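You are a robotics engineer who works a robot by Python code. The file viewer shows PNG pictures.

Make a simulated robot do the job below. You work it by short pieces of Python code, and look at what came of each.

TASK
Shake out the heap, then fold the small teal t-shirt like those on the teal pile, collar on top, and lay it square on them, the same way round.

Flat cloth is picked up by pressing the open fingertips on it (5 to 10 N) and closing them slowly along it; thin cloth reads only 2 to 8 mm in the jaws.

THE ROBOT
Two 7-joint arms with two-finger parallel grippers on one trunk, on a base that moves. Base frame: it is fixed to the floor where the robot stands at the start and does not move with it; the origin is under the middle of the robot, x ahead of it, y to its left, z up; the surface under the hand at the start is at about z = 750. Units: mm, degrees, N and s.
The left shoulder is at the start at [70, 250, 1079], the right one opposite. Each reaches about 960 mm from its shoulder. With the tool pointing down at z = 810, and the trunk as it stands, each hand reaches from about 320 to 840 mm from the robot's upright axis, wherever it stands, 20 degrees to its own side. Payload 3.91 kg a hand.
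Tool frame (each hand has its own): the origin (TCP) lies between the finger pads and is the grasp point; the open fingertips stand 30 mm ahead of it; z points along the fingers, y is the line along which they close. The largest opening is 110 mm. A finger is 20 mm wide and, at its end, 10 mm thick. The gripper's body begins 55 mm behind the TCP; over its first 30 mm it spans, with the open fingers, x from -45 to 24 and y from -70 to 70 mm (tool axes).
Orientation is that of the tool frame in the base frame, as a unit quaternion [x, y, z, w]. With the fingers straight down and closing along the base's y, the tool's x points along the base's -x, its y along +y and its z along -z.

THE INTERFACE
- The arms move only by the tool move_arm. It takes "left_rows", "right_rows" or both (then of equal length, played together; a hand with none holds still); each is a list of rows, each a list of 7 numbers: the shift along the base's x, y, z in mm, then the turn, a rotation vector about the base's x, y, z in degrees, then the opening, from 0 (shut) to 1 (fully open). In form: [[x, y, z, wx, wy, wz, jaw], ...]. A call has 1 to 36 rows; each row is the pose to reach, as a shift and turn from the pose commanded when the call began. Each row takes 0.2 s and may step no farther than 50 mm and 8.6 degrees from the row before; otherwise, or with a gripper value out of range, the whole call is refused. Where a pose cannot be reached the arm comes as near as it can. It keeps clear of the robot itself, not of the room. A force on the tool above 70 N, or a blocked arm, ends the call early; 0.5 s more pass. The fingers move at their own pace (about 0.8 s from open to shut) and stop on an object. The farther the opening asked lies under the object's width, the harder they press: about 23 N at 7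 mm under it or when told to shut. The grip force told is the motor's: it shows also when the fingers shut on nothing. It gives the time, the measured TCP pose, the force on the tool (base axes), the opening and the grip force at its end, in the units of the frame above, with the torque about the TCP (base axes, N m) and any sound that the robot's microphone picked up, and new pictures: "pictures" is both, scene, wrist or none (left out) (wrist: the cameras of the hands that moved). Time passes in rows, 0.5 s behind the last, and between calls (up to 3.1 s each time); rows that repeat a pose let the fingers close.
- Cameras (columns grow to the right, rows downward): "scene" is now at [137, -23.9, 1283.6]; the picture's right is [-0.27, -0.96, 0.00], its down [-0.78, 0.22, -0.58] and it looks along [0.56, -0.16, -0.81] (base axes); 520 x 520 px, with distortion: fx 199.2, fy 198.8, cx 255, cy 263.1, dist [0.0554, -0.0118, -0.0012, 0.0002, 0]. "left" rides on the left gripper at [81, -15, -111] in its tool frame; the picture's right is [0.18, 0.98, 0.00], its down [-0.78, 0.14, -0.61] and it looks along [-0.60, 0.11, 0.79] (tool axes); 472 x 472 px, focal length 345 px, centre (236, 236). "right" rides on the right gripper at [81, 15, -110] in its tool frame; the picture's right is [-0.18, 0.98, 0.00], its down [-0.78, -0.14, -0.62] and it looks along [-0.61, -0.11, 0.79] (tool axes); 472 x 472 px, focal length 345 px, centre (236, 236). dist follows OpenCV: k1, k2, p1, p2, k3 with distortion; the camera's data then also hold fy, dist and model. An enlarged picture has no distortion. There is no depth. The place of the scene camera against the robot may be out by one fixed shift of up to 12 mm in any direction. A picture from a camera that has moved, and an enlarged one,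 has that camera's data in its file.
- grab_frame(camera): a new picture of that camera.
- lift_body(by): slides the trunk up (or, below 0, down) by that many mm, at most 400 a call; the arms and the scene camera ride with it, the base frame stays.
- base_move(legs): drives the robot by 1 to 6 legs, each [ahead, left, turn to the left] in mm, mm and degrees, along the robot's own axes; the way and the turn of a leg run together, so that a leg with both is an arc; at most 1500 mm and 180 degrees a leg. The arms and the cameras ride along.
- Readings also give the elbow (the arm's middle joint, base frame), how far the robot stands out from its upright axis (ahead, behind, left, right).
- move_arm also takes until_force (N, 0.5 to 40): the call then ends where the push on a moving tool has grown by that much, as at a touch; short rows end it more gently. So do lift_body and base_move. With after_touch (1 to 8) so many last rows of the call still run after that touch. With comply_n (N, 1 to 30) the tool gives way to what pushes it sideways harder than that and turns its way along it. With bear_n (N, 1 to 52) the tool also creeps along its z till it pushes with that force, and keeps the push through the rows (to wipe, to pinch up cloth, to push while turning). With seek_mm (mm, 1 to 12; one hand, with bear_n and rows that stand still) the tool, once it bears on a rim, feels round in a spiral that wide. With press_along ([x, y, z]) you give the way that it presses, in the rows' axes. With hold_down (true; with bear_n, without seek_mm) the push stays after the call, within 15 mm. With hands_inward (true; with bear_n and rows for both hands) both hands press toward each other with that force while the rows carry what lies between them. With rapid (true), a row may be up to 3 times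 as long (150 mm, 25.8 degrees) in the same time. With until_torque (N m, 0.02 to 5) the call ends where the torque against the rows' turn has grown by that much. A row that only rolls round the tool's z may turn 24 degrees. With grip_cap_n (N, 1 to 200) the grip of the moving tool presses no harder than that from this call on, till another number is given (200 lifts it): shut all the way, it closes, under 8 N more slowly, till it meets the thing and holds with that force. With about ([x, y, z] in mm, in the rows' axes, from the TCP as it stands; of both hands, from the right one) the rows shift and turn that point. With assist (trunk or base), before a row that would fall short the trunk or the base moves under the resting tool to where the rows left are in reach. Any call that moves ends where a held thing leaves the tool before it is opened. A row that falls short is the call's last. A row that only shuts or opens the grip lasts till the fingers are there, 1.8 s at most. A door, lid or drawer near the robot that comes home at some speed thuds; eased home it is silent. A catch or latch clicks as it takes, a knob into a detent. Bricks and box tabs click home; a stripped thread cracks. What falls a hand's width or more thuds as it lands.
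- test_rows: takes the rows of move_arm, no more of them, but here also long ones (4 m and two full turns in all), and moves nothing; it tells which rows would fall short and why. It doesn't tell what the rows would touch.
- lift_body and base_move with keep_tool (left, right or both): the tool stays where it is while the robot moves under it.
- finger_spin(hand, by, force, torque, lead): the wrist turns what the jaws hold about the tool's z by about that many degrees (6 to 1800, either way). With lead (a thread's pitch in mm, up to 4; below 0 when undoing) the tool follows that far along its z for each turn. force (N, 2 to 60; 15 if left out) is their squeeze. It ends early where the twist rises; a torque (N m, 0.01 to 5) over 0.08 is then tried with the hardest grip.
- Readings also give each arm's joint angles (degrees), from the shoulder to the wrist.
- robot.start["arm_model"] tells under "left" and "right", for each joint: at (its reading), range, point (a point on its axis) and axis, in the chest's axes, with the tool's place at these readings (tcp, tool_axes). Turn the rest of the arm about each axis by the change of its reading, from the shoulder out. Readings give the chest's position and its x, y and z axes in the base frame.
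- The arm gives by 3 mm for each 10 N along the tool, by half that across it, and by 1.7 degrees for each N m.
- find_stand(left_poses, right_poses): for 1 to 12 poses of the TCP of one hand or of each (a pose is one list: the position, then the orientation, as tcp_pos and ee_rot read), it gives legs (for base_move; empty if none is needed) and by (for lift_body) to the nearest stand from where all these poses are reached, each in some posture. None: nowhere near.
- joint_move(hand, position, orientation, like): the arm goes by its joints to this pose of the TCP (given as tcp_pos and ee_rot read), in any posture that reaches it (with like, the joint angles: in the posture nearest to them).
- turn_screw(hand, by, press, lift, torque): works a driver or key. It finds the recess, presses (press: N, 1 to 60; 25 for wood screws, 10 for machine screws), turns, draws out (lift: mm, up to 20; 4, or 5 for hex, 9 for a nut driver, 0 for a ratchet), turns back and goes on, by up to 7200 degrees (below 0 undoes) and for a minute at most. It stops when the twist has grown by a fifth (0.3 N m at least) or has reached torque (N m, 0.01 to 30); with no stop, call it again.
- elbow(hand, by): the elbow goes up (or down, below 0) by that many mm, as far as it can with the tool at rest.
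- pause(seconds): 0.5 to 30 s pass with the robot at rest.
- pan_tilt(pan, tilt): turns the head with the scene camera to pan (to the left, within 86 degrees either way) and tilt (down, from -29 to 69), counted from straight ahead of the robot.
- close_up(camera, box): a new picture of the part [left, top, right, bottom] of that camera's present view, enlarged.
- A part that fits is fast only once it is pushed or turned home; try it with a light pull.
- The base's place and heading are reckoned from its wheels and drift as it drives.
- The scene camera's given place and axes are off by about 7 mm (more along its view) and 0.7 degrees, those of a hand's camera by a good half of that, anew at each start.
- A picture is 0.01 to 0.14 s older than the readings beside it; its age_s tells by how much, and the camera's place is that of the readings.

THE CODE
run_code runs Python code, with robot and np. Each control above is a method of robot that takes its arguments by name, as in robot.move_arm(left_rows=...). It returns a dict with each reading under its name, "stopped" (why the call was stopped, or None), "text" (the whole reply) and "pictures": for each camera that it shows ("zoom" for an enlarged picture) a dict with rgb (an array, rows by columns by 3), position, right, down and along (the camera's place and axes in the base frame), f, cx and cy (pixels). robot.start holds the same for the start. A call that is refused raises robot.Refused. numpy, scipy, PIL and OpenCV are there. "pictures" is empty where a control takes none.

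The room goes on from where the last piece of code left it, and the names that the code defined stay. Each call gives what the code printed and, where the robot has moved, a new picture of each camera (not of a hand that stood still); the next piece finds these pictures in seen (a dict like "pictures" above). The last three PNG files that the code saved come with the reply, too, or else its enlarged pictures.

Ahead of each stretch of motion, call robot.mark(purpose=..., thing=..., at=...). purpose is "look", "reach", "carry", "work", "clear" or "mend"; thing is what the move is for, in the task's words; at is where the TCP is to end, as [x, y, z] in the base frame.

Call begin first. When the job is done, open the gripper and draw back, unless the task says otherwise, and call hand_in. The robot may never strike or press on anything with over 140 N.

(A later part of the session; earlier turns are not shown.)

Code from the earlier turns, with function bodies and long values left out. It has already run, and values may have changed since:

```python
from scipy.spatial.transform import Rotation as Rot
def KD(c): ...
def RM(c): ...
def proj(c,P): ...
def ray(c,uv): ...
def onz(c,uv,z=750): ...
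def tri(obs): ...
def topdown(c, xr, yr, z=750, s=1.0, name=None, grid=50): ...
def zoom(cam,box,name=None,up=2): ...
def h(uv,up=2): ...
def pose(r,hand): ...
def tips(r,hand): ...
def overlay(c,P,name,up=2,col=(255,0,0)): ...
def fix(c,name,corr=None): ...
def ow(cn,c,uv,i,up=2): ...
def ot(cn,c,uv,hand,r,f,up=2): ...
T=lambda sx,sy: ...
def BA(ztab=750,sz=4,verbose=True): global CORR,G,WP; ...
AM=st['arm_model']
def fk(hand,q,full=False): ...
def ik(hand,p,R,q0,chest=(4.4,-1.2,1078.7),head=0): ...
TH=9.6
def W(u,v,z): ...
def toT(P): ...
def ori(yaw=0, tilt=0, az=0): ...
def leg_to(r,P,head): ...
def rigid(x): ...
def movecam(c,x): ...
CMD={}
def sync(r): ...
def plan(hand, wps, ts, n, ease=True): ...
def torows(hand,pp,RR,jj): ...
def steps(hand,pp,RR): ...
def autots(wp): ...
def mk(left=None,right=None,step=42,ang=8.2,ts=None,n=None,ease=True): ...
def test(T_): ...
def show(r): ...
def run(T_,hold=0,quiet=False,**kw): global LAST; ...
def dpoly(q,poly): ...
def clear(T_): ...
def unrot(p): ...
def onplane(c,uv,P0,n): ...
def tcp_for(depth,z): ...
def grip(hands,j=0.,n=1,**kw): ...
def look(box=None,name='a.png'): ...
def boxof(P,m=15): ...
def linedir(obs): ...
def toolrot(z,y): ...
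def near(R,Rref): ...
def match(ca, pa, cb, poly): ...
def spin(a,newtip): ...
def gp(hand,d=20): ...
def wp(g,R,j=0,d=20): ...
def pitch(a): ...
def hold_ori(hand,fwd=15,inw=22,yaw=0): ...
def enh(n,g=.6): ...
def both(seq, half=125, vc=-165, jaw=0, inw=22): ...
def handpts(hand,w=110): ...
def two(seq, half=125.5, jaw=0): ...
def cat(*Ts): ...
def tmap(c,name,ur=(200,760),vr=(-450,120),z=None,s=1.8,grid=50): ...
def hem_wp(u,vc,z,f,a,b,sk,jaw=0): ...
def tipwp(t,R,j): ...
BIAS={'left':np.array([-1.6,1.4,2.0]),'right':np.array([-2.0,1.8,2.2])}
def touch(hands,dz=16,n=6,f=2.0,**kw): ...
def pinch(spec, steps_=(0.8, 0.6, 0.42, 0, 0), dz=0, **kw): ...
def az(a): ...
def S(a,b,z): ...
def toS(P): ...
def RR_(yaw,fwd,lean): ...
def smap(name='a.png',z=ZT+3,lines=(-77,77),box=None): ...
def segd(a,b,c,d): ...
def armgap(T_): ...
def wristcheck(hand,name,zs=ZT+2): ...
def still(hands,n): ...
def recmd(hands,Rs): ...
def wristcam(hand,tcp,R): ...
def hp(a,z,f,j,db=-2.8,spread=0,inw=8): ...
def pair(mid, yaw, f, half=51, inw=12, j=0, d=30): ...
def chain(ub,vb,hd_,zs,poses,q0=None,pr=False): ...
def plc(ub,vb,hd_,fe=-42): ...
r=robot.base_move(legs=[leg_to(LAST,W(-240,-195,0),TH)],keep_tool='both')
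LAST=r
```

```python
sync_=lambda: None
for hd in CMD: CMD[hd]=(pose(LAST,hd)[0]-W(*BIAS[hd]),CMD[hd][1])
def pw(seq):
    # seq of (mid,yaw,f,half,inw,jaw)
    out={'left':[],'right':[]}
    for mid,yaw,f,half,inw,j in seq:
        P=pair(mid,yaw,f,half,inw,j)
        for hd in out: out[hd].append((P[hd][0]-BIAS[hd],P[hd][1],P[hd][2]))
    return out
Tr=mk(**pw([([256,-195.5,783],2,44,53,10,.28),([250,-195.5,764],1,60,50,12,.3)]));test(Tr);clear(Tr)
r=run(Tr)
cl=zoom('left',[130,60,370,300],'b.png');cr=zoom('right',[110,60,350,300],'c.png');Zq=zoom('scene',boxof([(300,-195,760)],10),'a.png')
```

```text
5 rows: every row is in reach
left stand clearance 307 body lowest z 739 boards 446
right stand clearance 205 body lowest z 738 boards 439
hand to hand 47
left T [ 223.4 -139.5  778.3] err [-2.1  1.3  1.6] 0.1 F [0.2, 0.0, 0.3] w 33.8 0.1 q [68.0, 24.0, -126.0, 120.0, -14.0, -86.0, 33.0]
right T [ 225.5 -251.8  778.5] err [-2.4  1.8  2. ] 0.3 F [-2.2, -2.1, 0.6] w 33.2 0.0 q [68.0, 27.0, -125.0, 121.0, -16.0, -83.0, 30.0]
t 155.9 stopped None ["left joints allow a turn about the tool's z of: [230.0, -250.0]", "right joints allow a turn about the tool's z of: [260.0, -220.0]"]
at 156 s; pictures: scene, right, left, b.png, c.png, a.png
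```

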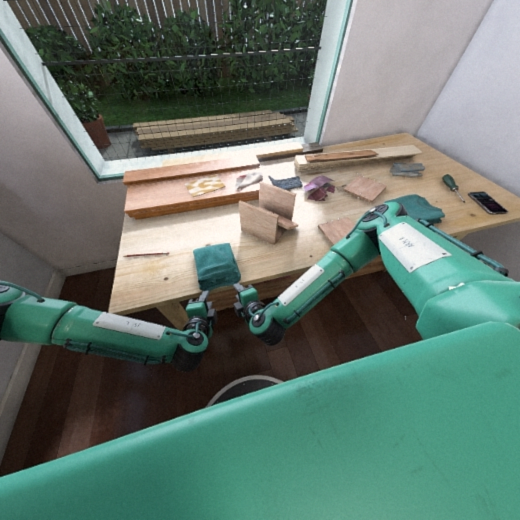

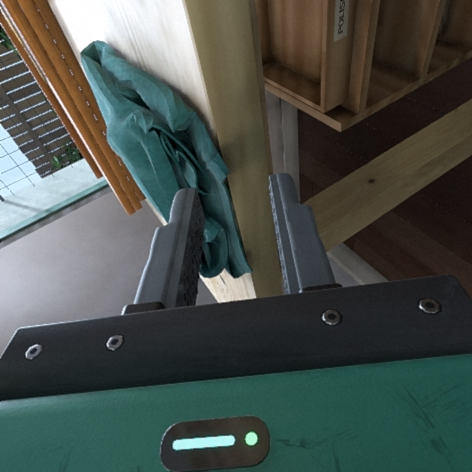

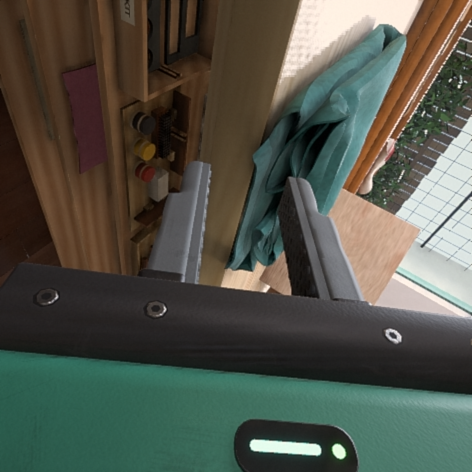

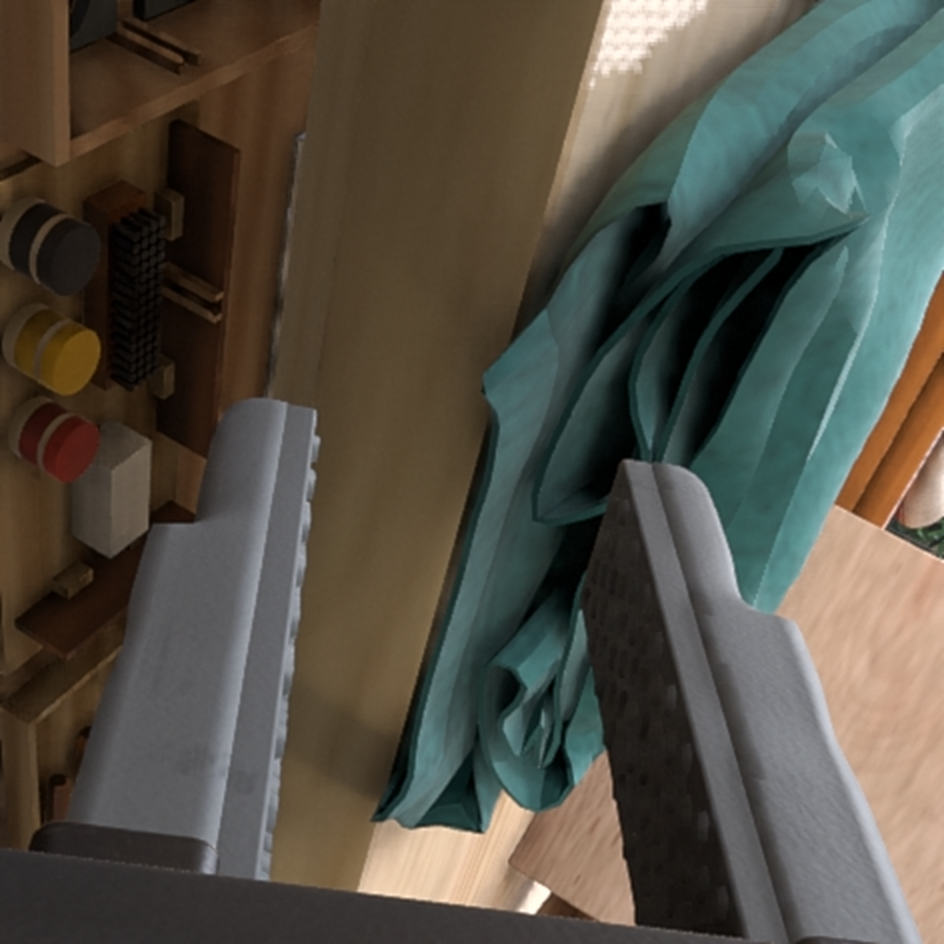

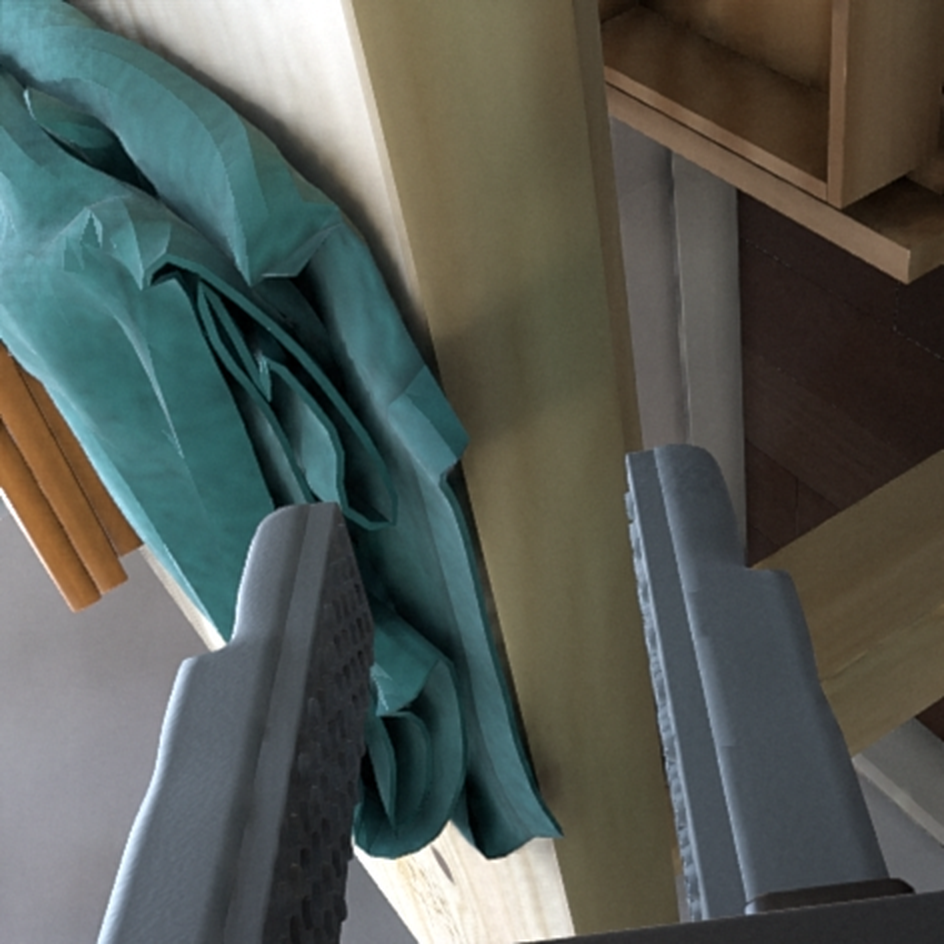

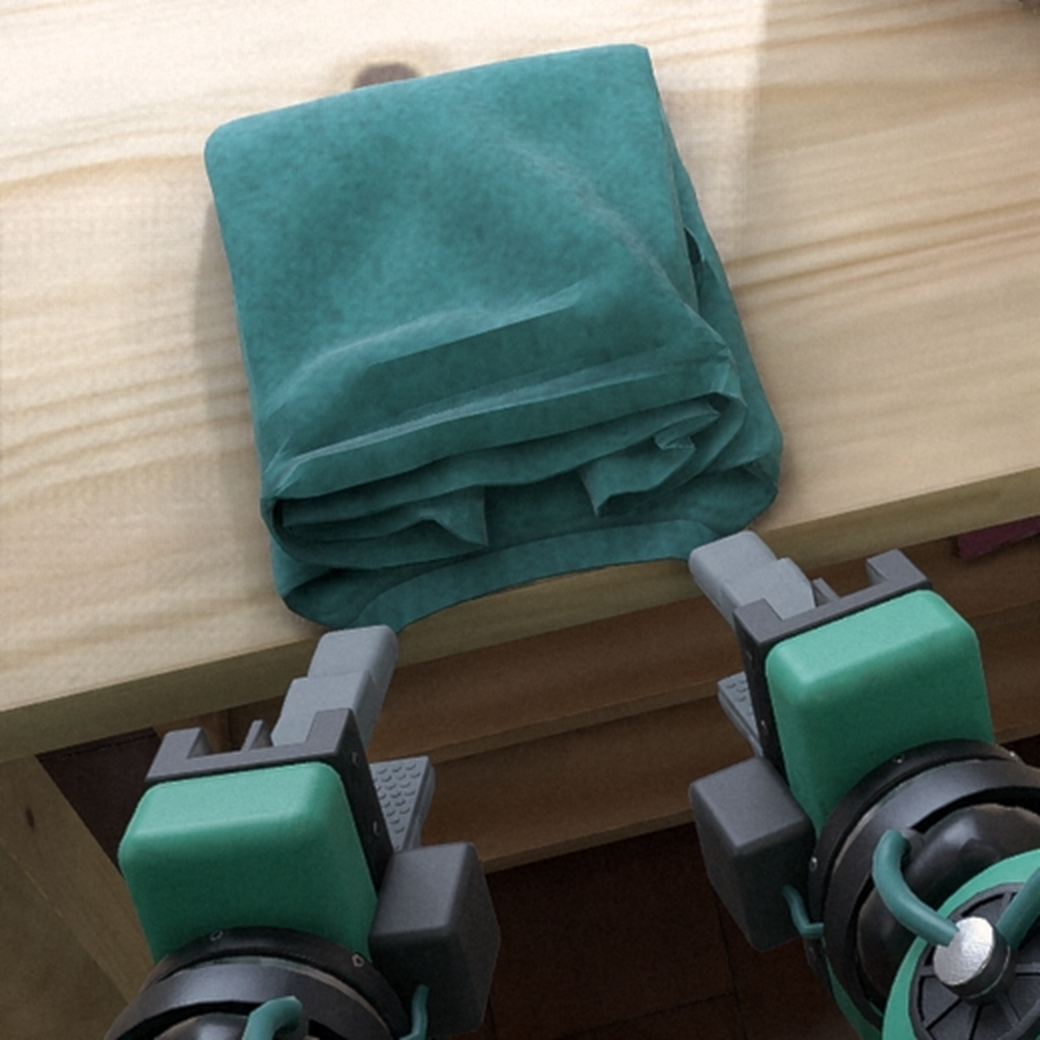

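```python
a,b,s=fix(cl,'left'),fix(cr,'right'),fix(Zq,'scene')
for n,o in[('L tip',[(a,(483,390)),(b,(563,836))]),('R tip',[(a,(373,821)),(b,(468,442))]),('L flap corner',[(a,(535,520)),(s,(486,545))]),('R flap corner',[(b,(390,527)),(s,(598,514))]),('L hem top',[(a,(865,218)),(s,(262,498))]),('R hem top',[(b,(147,287)),(s,(728,392))]),('R shoulder',[(b,(340,215)),(s,(778,485))])]:
    p,res=tri([(c,h(q)) for c,q in o]);print(n,toT(p),np.round(res,1))
def lineat(c,q1,q2):
    n=toT(np.cross(*ray(c,[h(q1),h(q2)])));n/=np.linalg.norm(n);return n,n@toT(c['position'])
L3=[lineat(a,(604,0),(358,890)),lineat(b,(345,0),(572,935)),lineat(s,(0,712),(1039,468))]
for z in(750,752,754):
    print(z,[[round((d-n[1]*v-n[2]*z)/n[0],1) for v in(-145,-245)] for n,d in L3])
for v in(-145,-245):
    print(np.linalg.lstsq(np.array([[n[0],n[2]] for n,d in L3]),np.array([d-n[1]*v for n,d in L3]),rcond=None)[0])
Zsh=zoom('scene',[130,250,440,400],'a.png')
```

```text
L tip [ 272.33 -145.81  753.85] [0.3 0.3]
R tip [ 273.16 -243.72  754.96] [0.7 0.7]
L flap corner [ 298.27 -182.33  759.43] [0.6 0.6]
R flap corner [ 298.12 -215.06  761.22] [1.5 1.5]
L hem top [ 315.79 -123.79  783.9 ] [0.4 0.4]
R hem top [ 318.69 -259.86  779.03] [1.9 1.9]
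R shoulder [ 297.63 -269.19  755.41] [1.6 1.6]
750 [[np.float64(288.3), np.float64(290.5)], [np.float64(288.1), np.float64(288.8)], [np.float64(286.7), np.float64(286.9)]]
752 [[np.float64(282.9), np.float64(285.1)], [np.float64(283.2), np.float64(283.9)], [np.float64(285.5), np.float64(285.7)]]
754 [[np.float64(277.6), np.float64(279.8)], [np.float64(278.4), np.float64(279.1)], [np.float64(284.3), np.float64(284.5)]]
[286.2  750.78]
[286.09 751.39]
at 156 s; pictures: a.png
```

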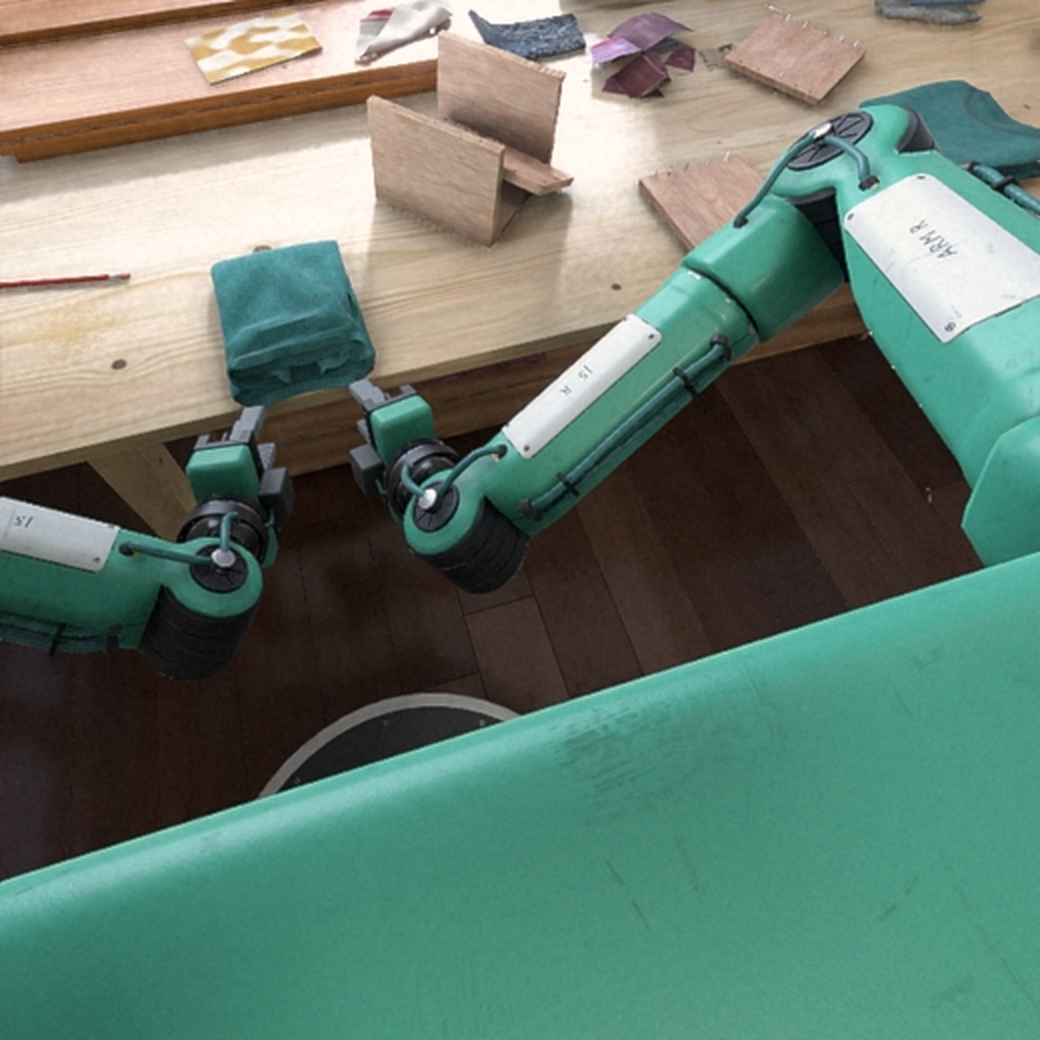

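```python
Tr=mk(**pw([([285,-195,761.5],.5,60,49,12,.3)]),n=3);run(Tr,quiet=True)
r=grip(['left','right'])
cl=zoom('left',[130,60,370,300],'b.png');cr=zoom('right',[110,60,350,300],'c.png')
```

```text
left T [ 259.2 -139.9  776.7] err [-1.7  1.2  2.5] 0.2 F [0.1, 0.0, 0.0] w 2.0 23.0 q [70.0, 25.0, -126.0, 117.0, -12.0, -80.0, 33.0]
right T [ 260.6 -251.   776.4] err [-1.7  1.   2.4] 0.4 F [-2.2, -2.3, 0.6] w 2.0 23.0 q [69.0, 28.0, -123.0, 117.0, -13.0, -78.0, 30.0]
t 157.7 stopped None ["left joints allow a turn about the tool's z of: [230.0, -250.0]", "right joints allow a turn about the tool's z of: [250.0, -220.0]"]
at 158 s; pictures: scene, right, left, b.png, c.png
```

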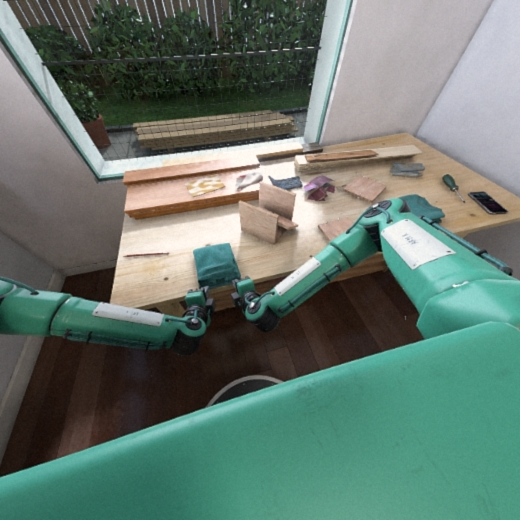

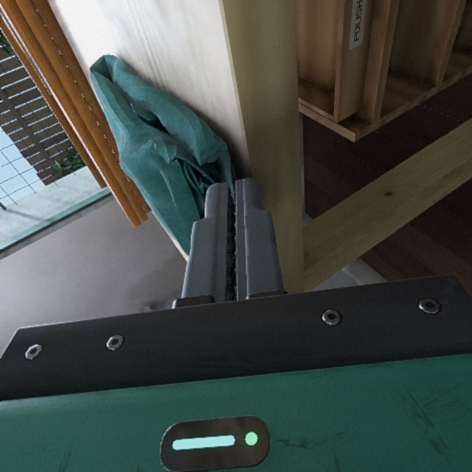

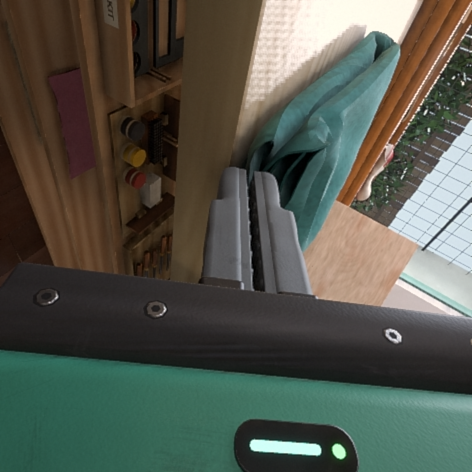

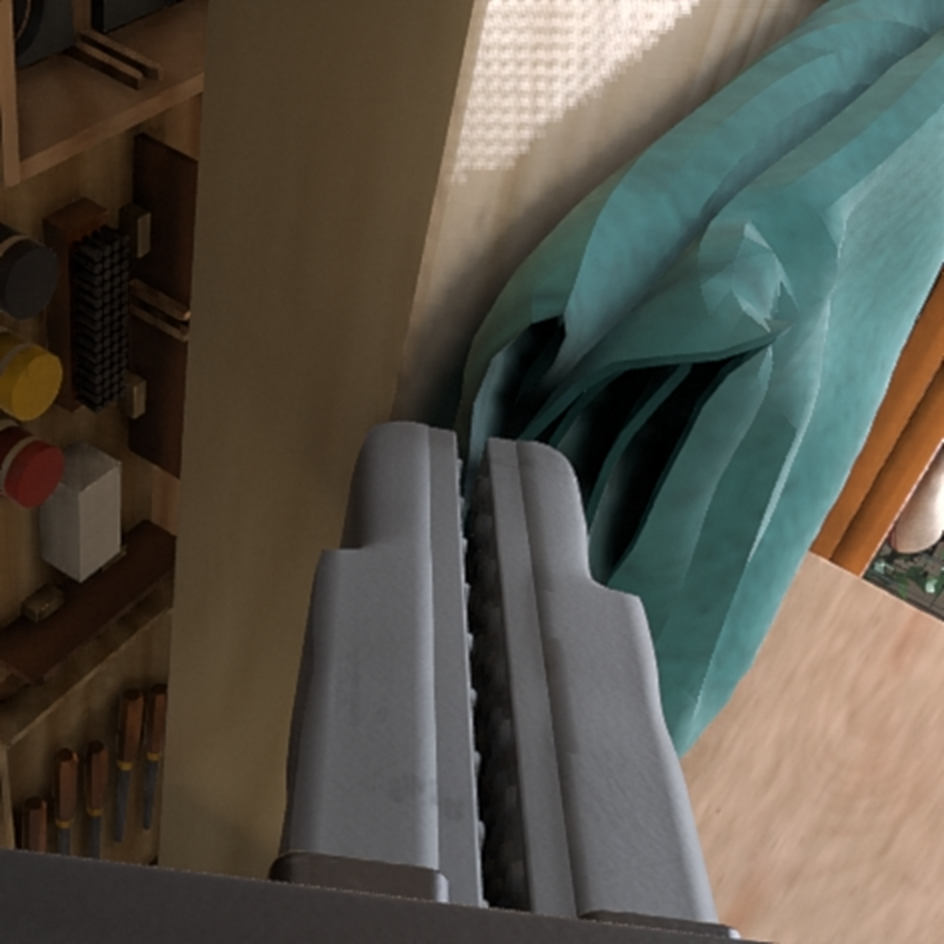

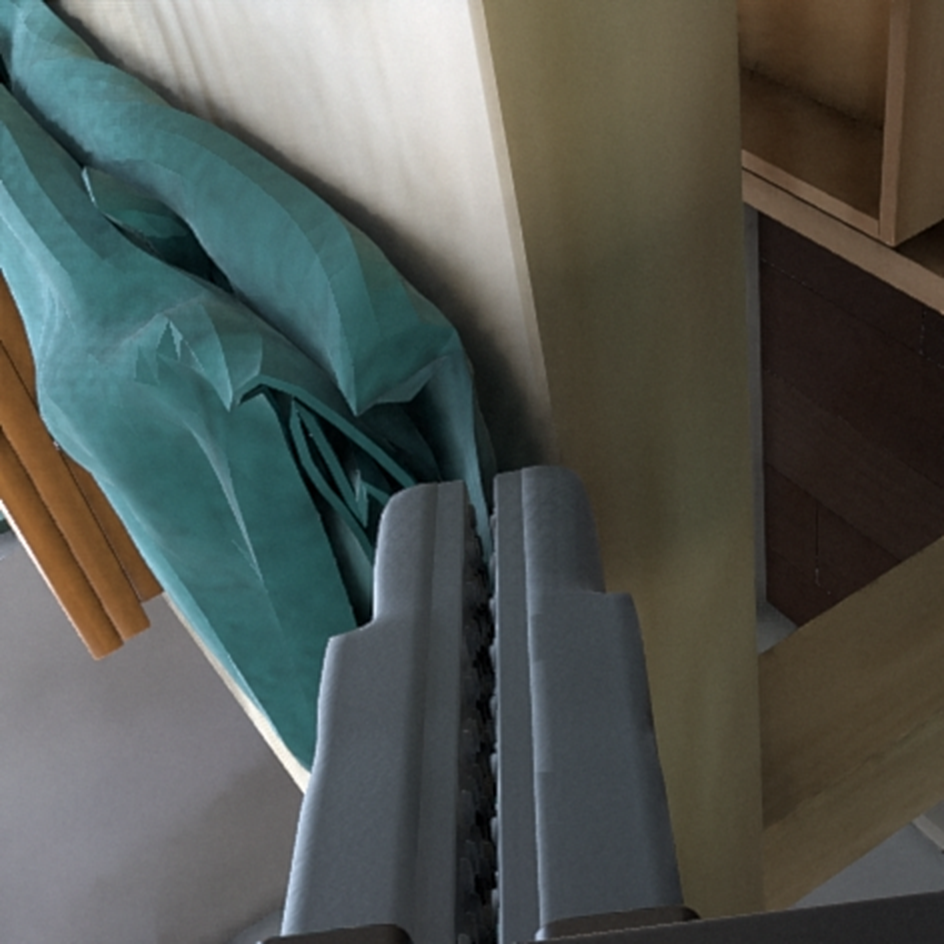

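```python
robot.mark(purpose='work',thing='slide the folded t-shirt over the table edge to grip it',at=W(205,-250,763).tolist())
Tr=mk(**pw([([260,-195,760],.5,69,49,12,0),([234,-195,757],.5,78,49,12,0)]),step=11);T1=Tr
test(Tr);r=run(Tr,quiet=True)
Tr=mk(**pw([([234,-195,763],.5,78,49,12,.72)]),n=3,ease=False);r=run(Tr)
cl=zoom('left',[90,0,420,330],'b.png');cr=zoom('right',[60,0,390,330],'c.png');Zq=zoom('scene',boxof([(300,-195,760)],10),'a.png')
```

```text
7 rows: every row is in reach
left T [ 204.8 -140.   769.9] err [-1.8  1.1  2.8] 0.2 F [0.4, -0.4, 0.0] w 78.8 0.1 q [54.0, 26.0, -123.0, 115.0, -40.0, -93.0, 26.0]
right T [ 206.  -250.4  769.2] err [-2.   1.6  2.3] 0.4 F [-2.4, -2.6, 1.0] w 79.0 0.1 q [56.0, 27.0, -124.0, 115.0, -40.0, -92.0, 27.0]
t 160.6 stopped None ["left joints allow a turn about the tool's z of: [220.0, -250.0]", "right joints allow a turn about the tool's z of: [260.0, -220.0]"]
at 161 s; pictures: scene, right, left, b.png, c.png, a.png
```

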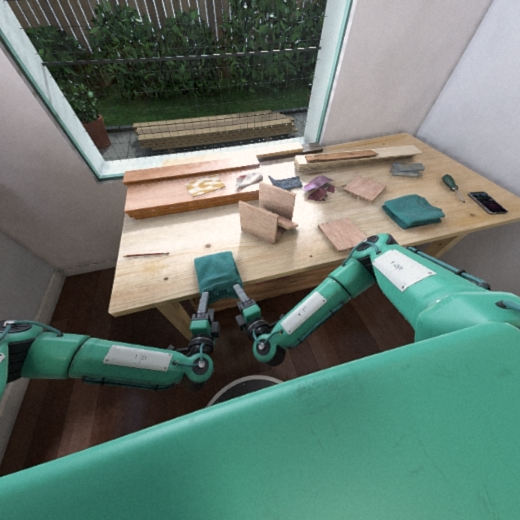

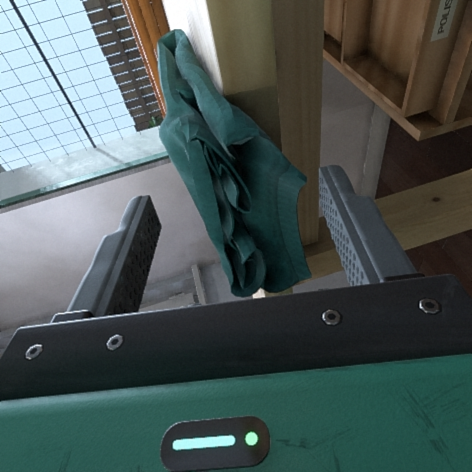

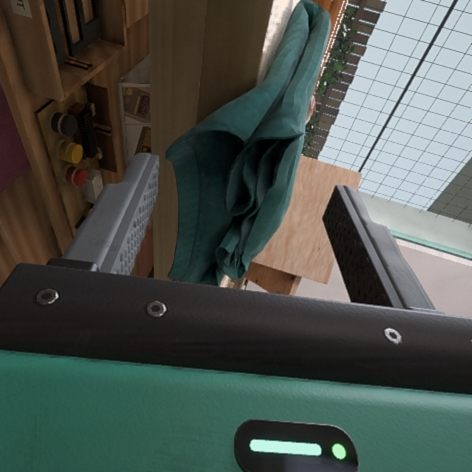

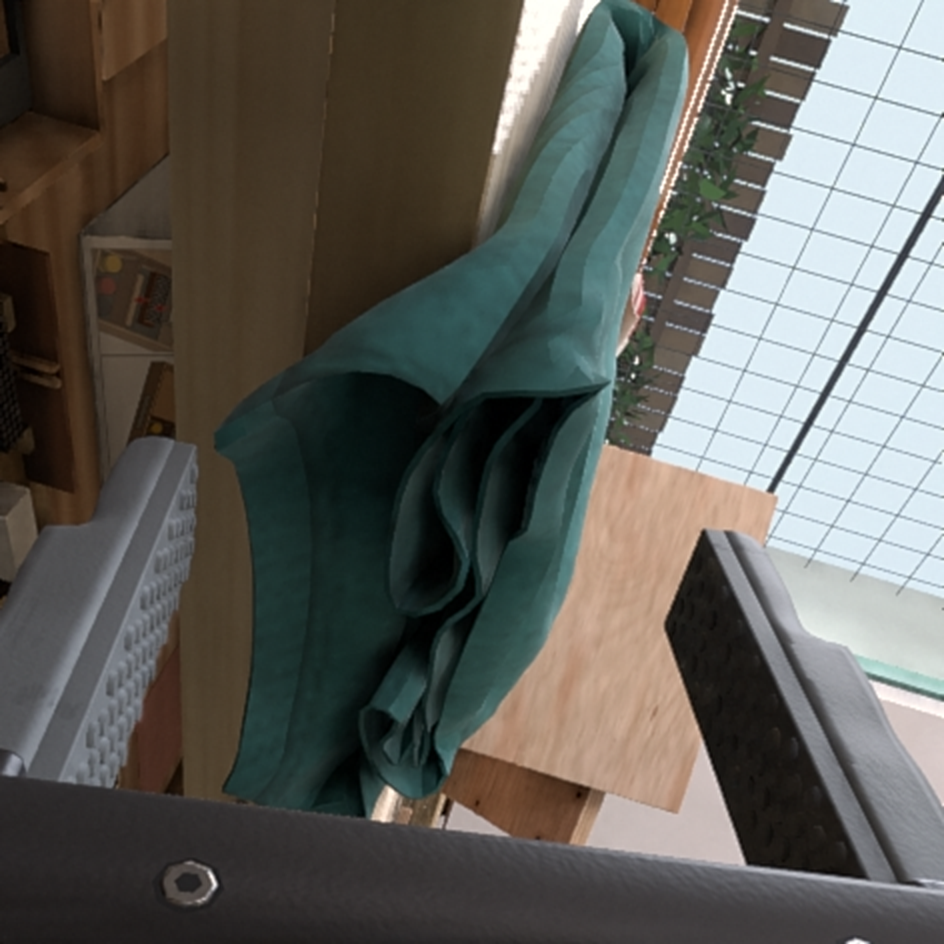

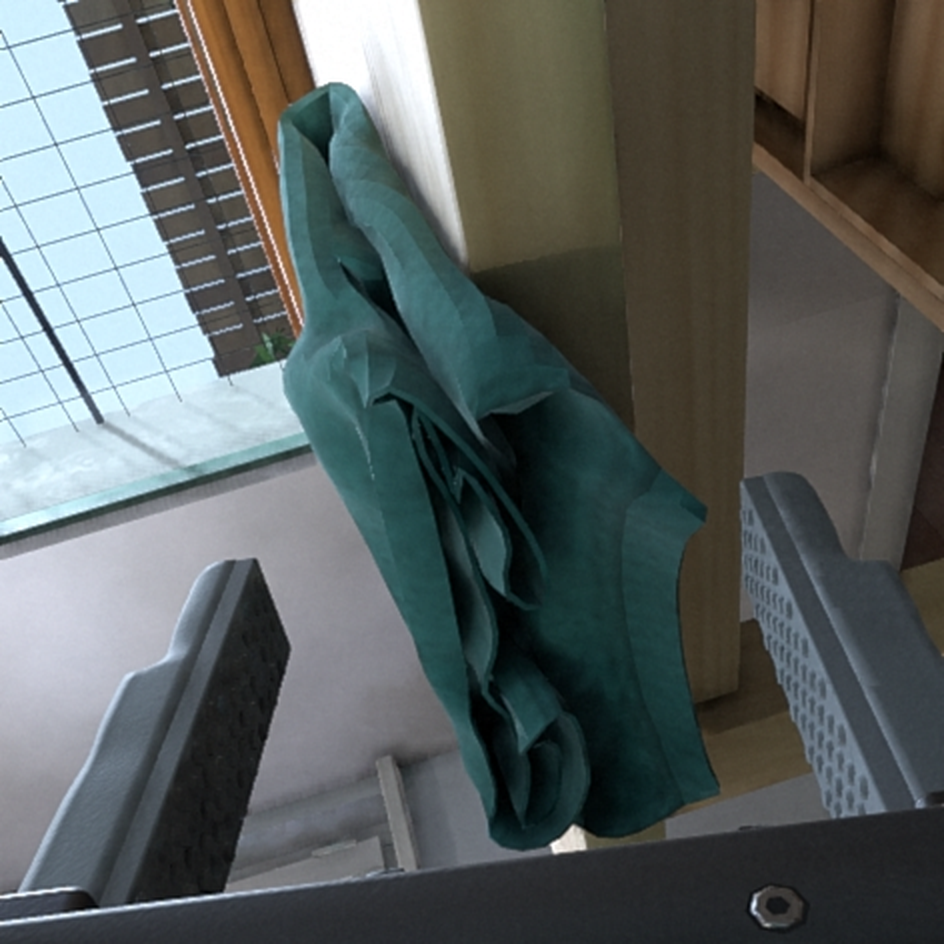

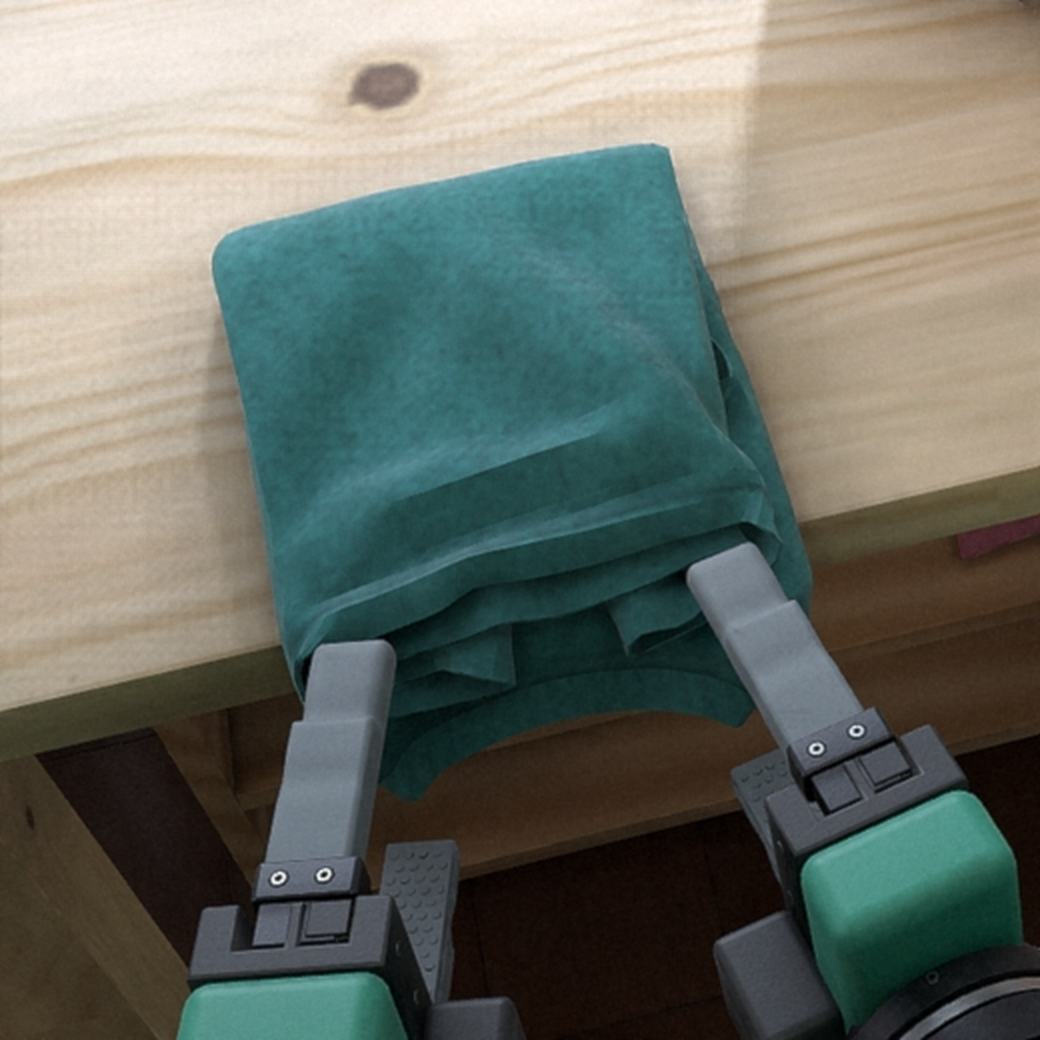

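```python
a,b,s=fix(cl,'left'),fix(cr,'right'),fix(Zq,'scene')
for n,o in[('L tip',[(a,(215,445)),(b,(719,792)),(s,(417,800))]),('R tip',[(a,(225,790)),(b,(706,517)),(s,(740,726))]),('L flap corner',[(a,(405,614)),(s,(515,685))]),('R flap corner',[(b,(535,610)),(s,(628,653))]),('L hem top',[(a,(608,383)),(s,(300,665))]),('R hem top',[(b,(367,406)),(s,(757,500))]),('fold L',[(a,(683,35)),(s,(215,255))]),('fold R',[(b,(283,112)),(s,(668,148))])]:
    p,res=tri([(c,h(q)) for c,q in o]);print(n,toT(p),np.round(res,1))
tmap(Zq,'a.png',ur=(200,480),vr=(-330,-60),z=770,s=3.5,grid=20);
```

```text
L tip [ 240.81 -146.45  721.58] [0.3 1.1 1.1]
R tip [ 236.84 -242.72  726.87] [0.9 1.6 1. ]
L flap corner [ 251.7  -182.86  758.04] [0.5 0.5]
R flap corner [ 252.98 -215.67  756.46] [0.9 0.9]
L hem top [ 261.16 -127.29  780.65] [0.9 0.9]
R hem top [ 278.58 -258.82  777.79] [3.8 3.8]
fold L [ 414.34 -115.59  778.6 ] [1.3 1.3]
fold R [ 420.86 -261.74  775.89] [0.9 0.9]
at 161 s; pictures: a.png
```

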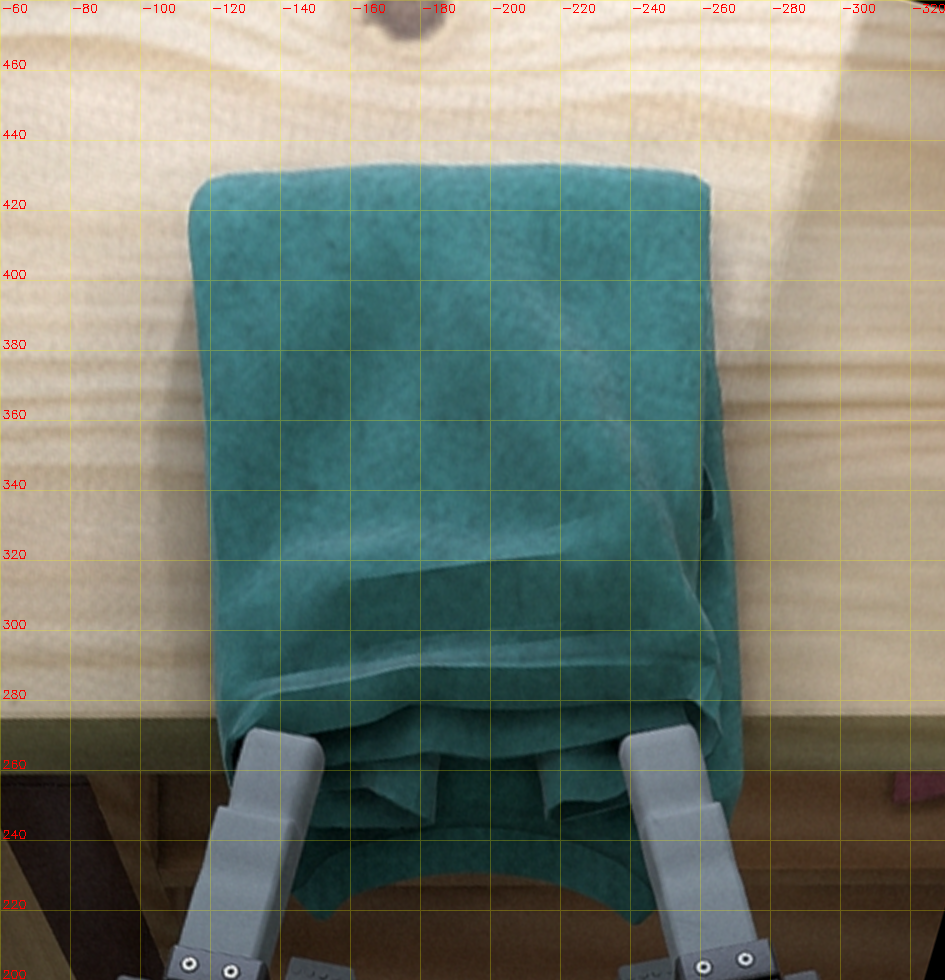

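```python
seq=[([250,-194.5,754],1,87,50,12,.73),([280.5,-194,753],1,90,50,12,.73),([272,-194,765],1,90,50,12,.51),([281,-194,774],1,87,50,12,.33),([285,-194,770],1,84,50,12,.16)]
Tr=mk(**pw(seq),ts=[.15,.4,.6,.82,1],n=14,ease=False);test(Tr);clear(Tr)
```

```text
14 rows: every row is in reach
left stand clearance 305 body lowest z 679 boards 445
right stand clearance 228 body lowest z 679 boards 443
hand to hand 49
at 161 s; pictures: scene
```

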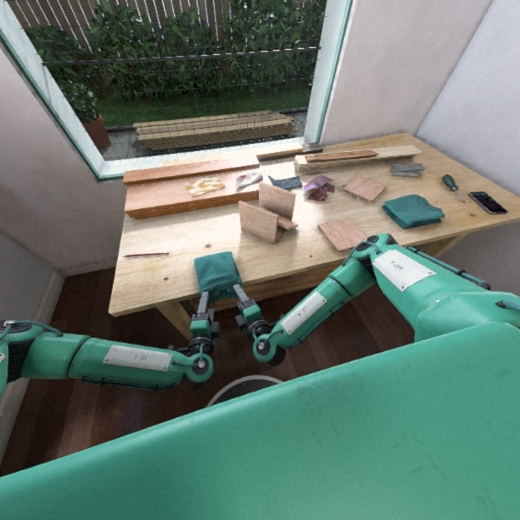

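```python
Zp2=zoom('scene',[372,170,458,256],'c.png')
robot.mark(purpose='reach',thing='collar end of the folded t-shirt',at=W(256,-250,773).tolist())
r=run(Tr)
cl=zoom('left',[90,0,420,330],'a.png');cr=zoom('right',[60,0,390,330],'b.png')
```

```text
left T [ 254.3 -138.4  773.7] err [-2.3  0.9  2.6] 0.4 F [0.2, -0.2, 0.3] w 18.0 0.0 q [53.0, 27.0, -117.0, 108.0, -45.0, -88.0, 25.0]
right T [ 256.9 -251.   774. ] err [-2.1  1.2  3.1] 0.2 F [-2.2, -3.3, 4.0] w 17.5 0.0 q [56.0, 28.0, -120.0, 109.0, -45.0, -87.0, 28.0]
t 164.3 stopped None ["left joints allow a turn about the tool's z of: [220.0, -240.0]", "right joints allow a turn about the tool's z of: [270.0, -220.0]"]
at 164 s; pictures: scene, right, left, c.png, a.png, b.png
```

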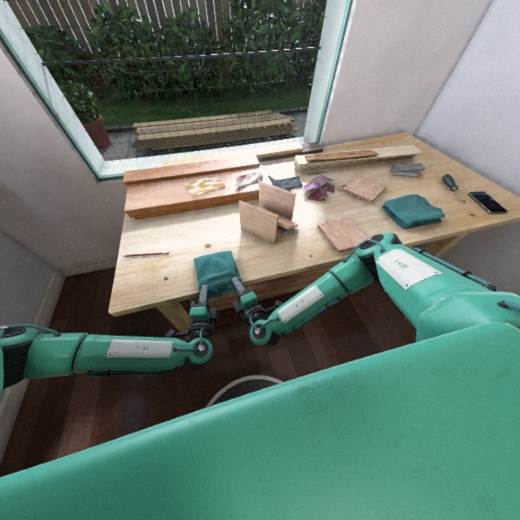

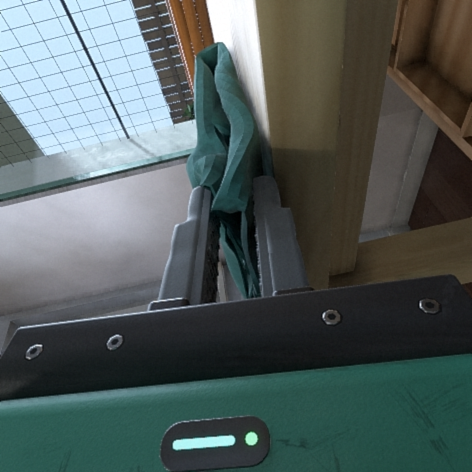

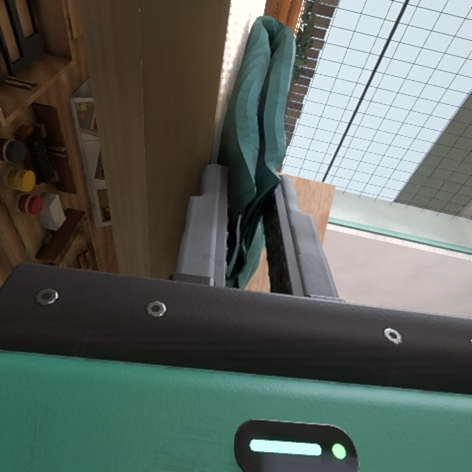

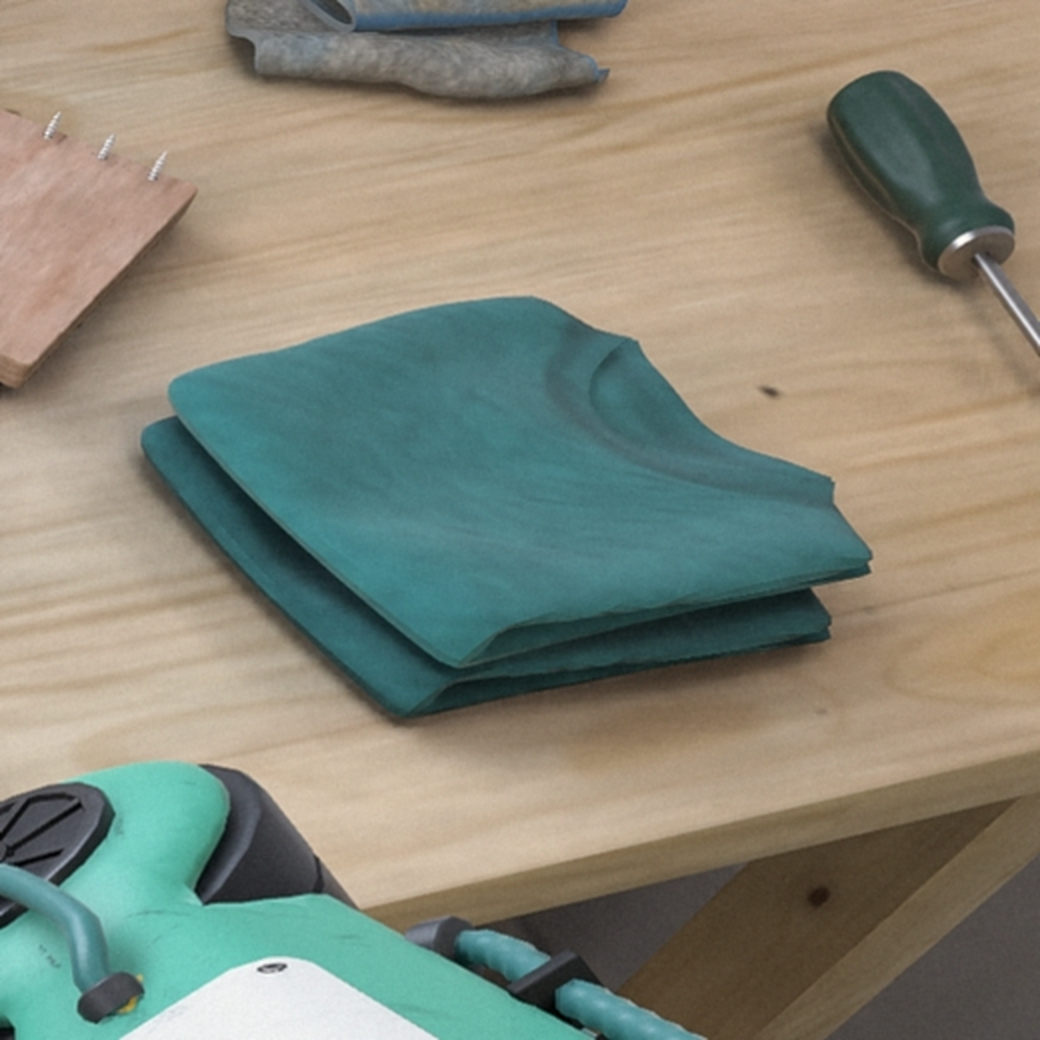

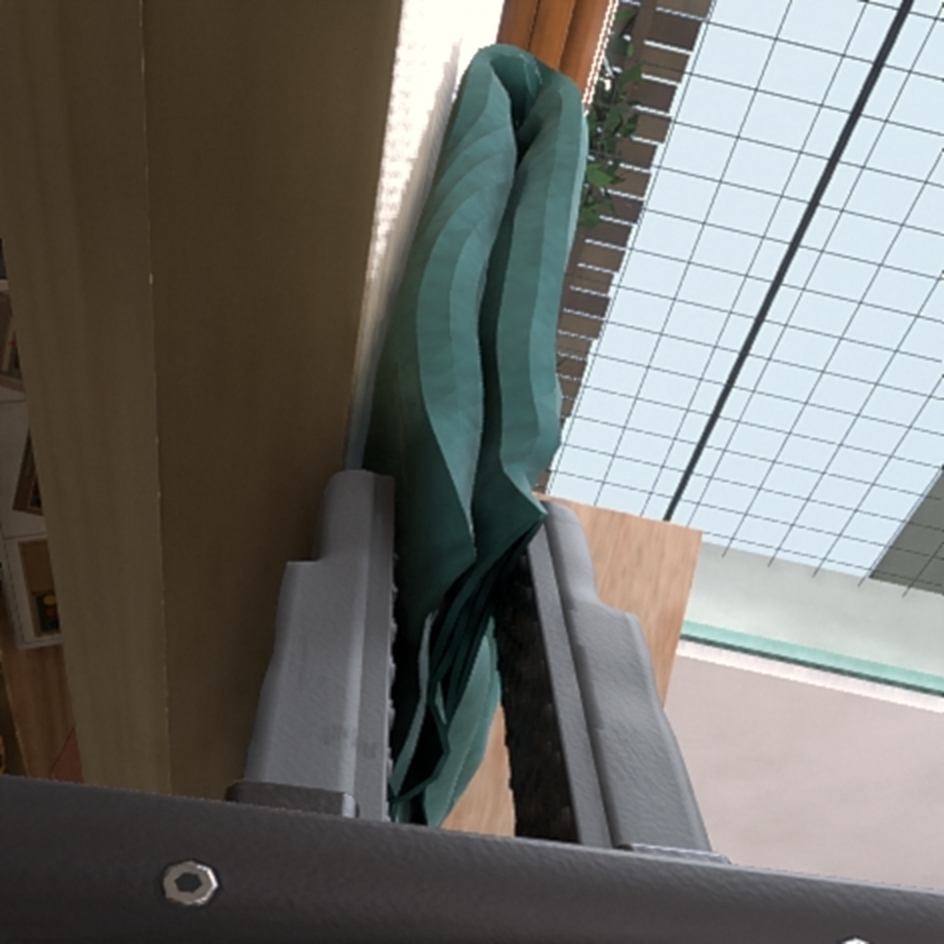

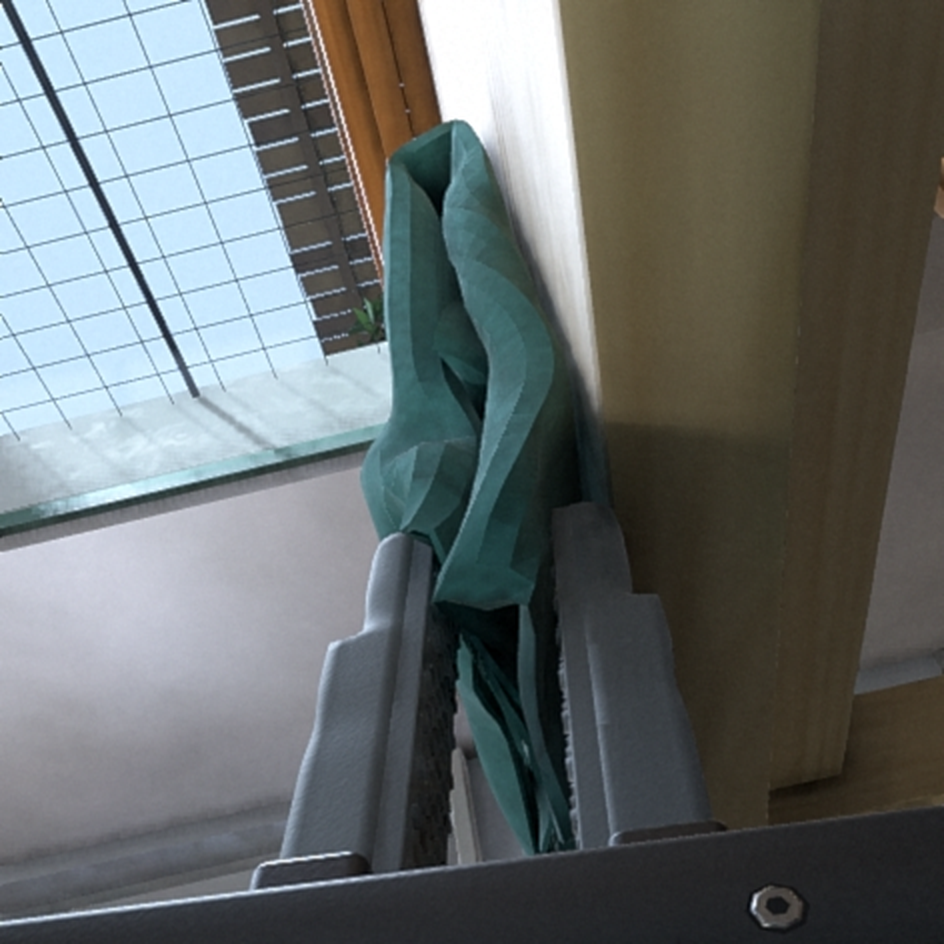

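```python
Zq=zoom('scene',boxof([(300,-195,760)],10),'a.png');tmap(Zq,'b.png',ur=(200,480),vr=(-330,-60),z=778,s=3.5,grid=20);
```

```text
at 164 s; pictures: a.png, b.png
```

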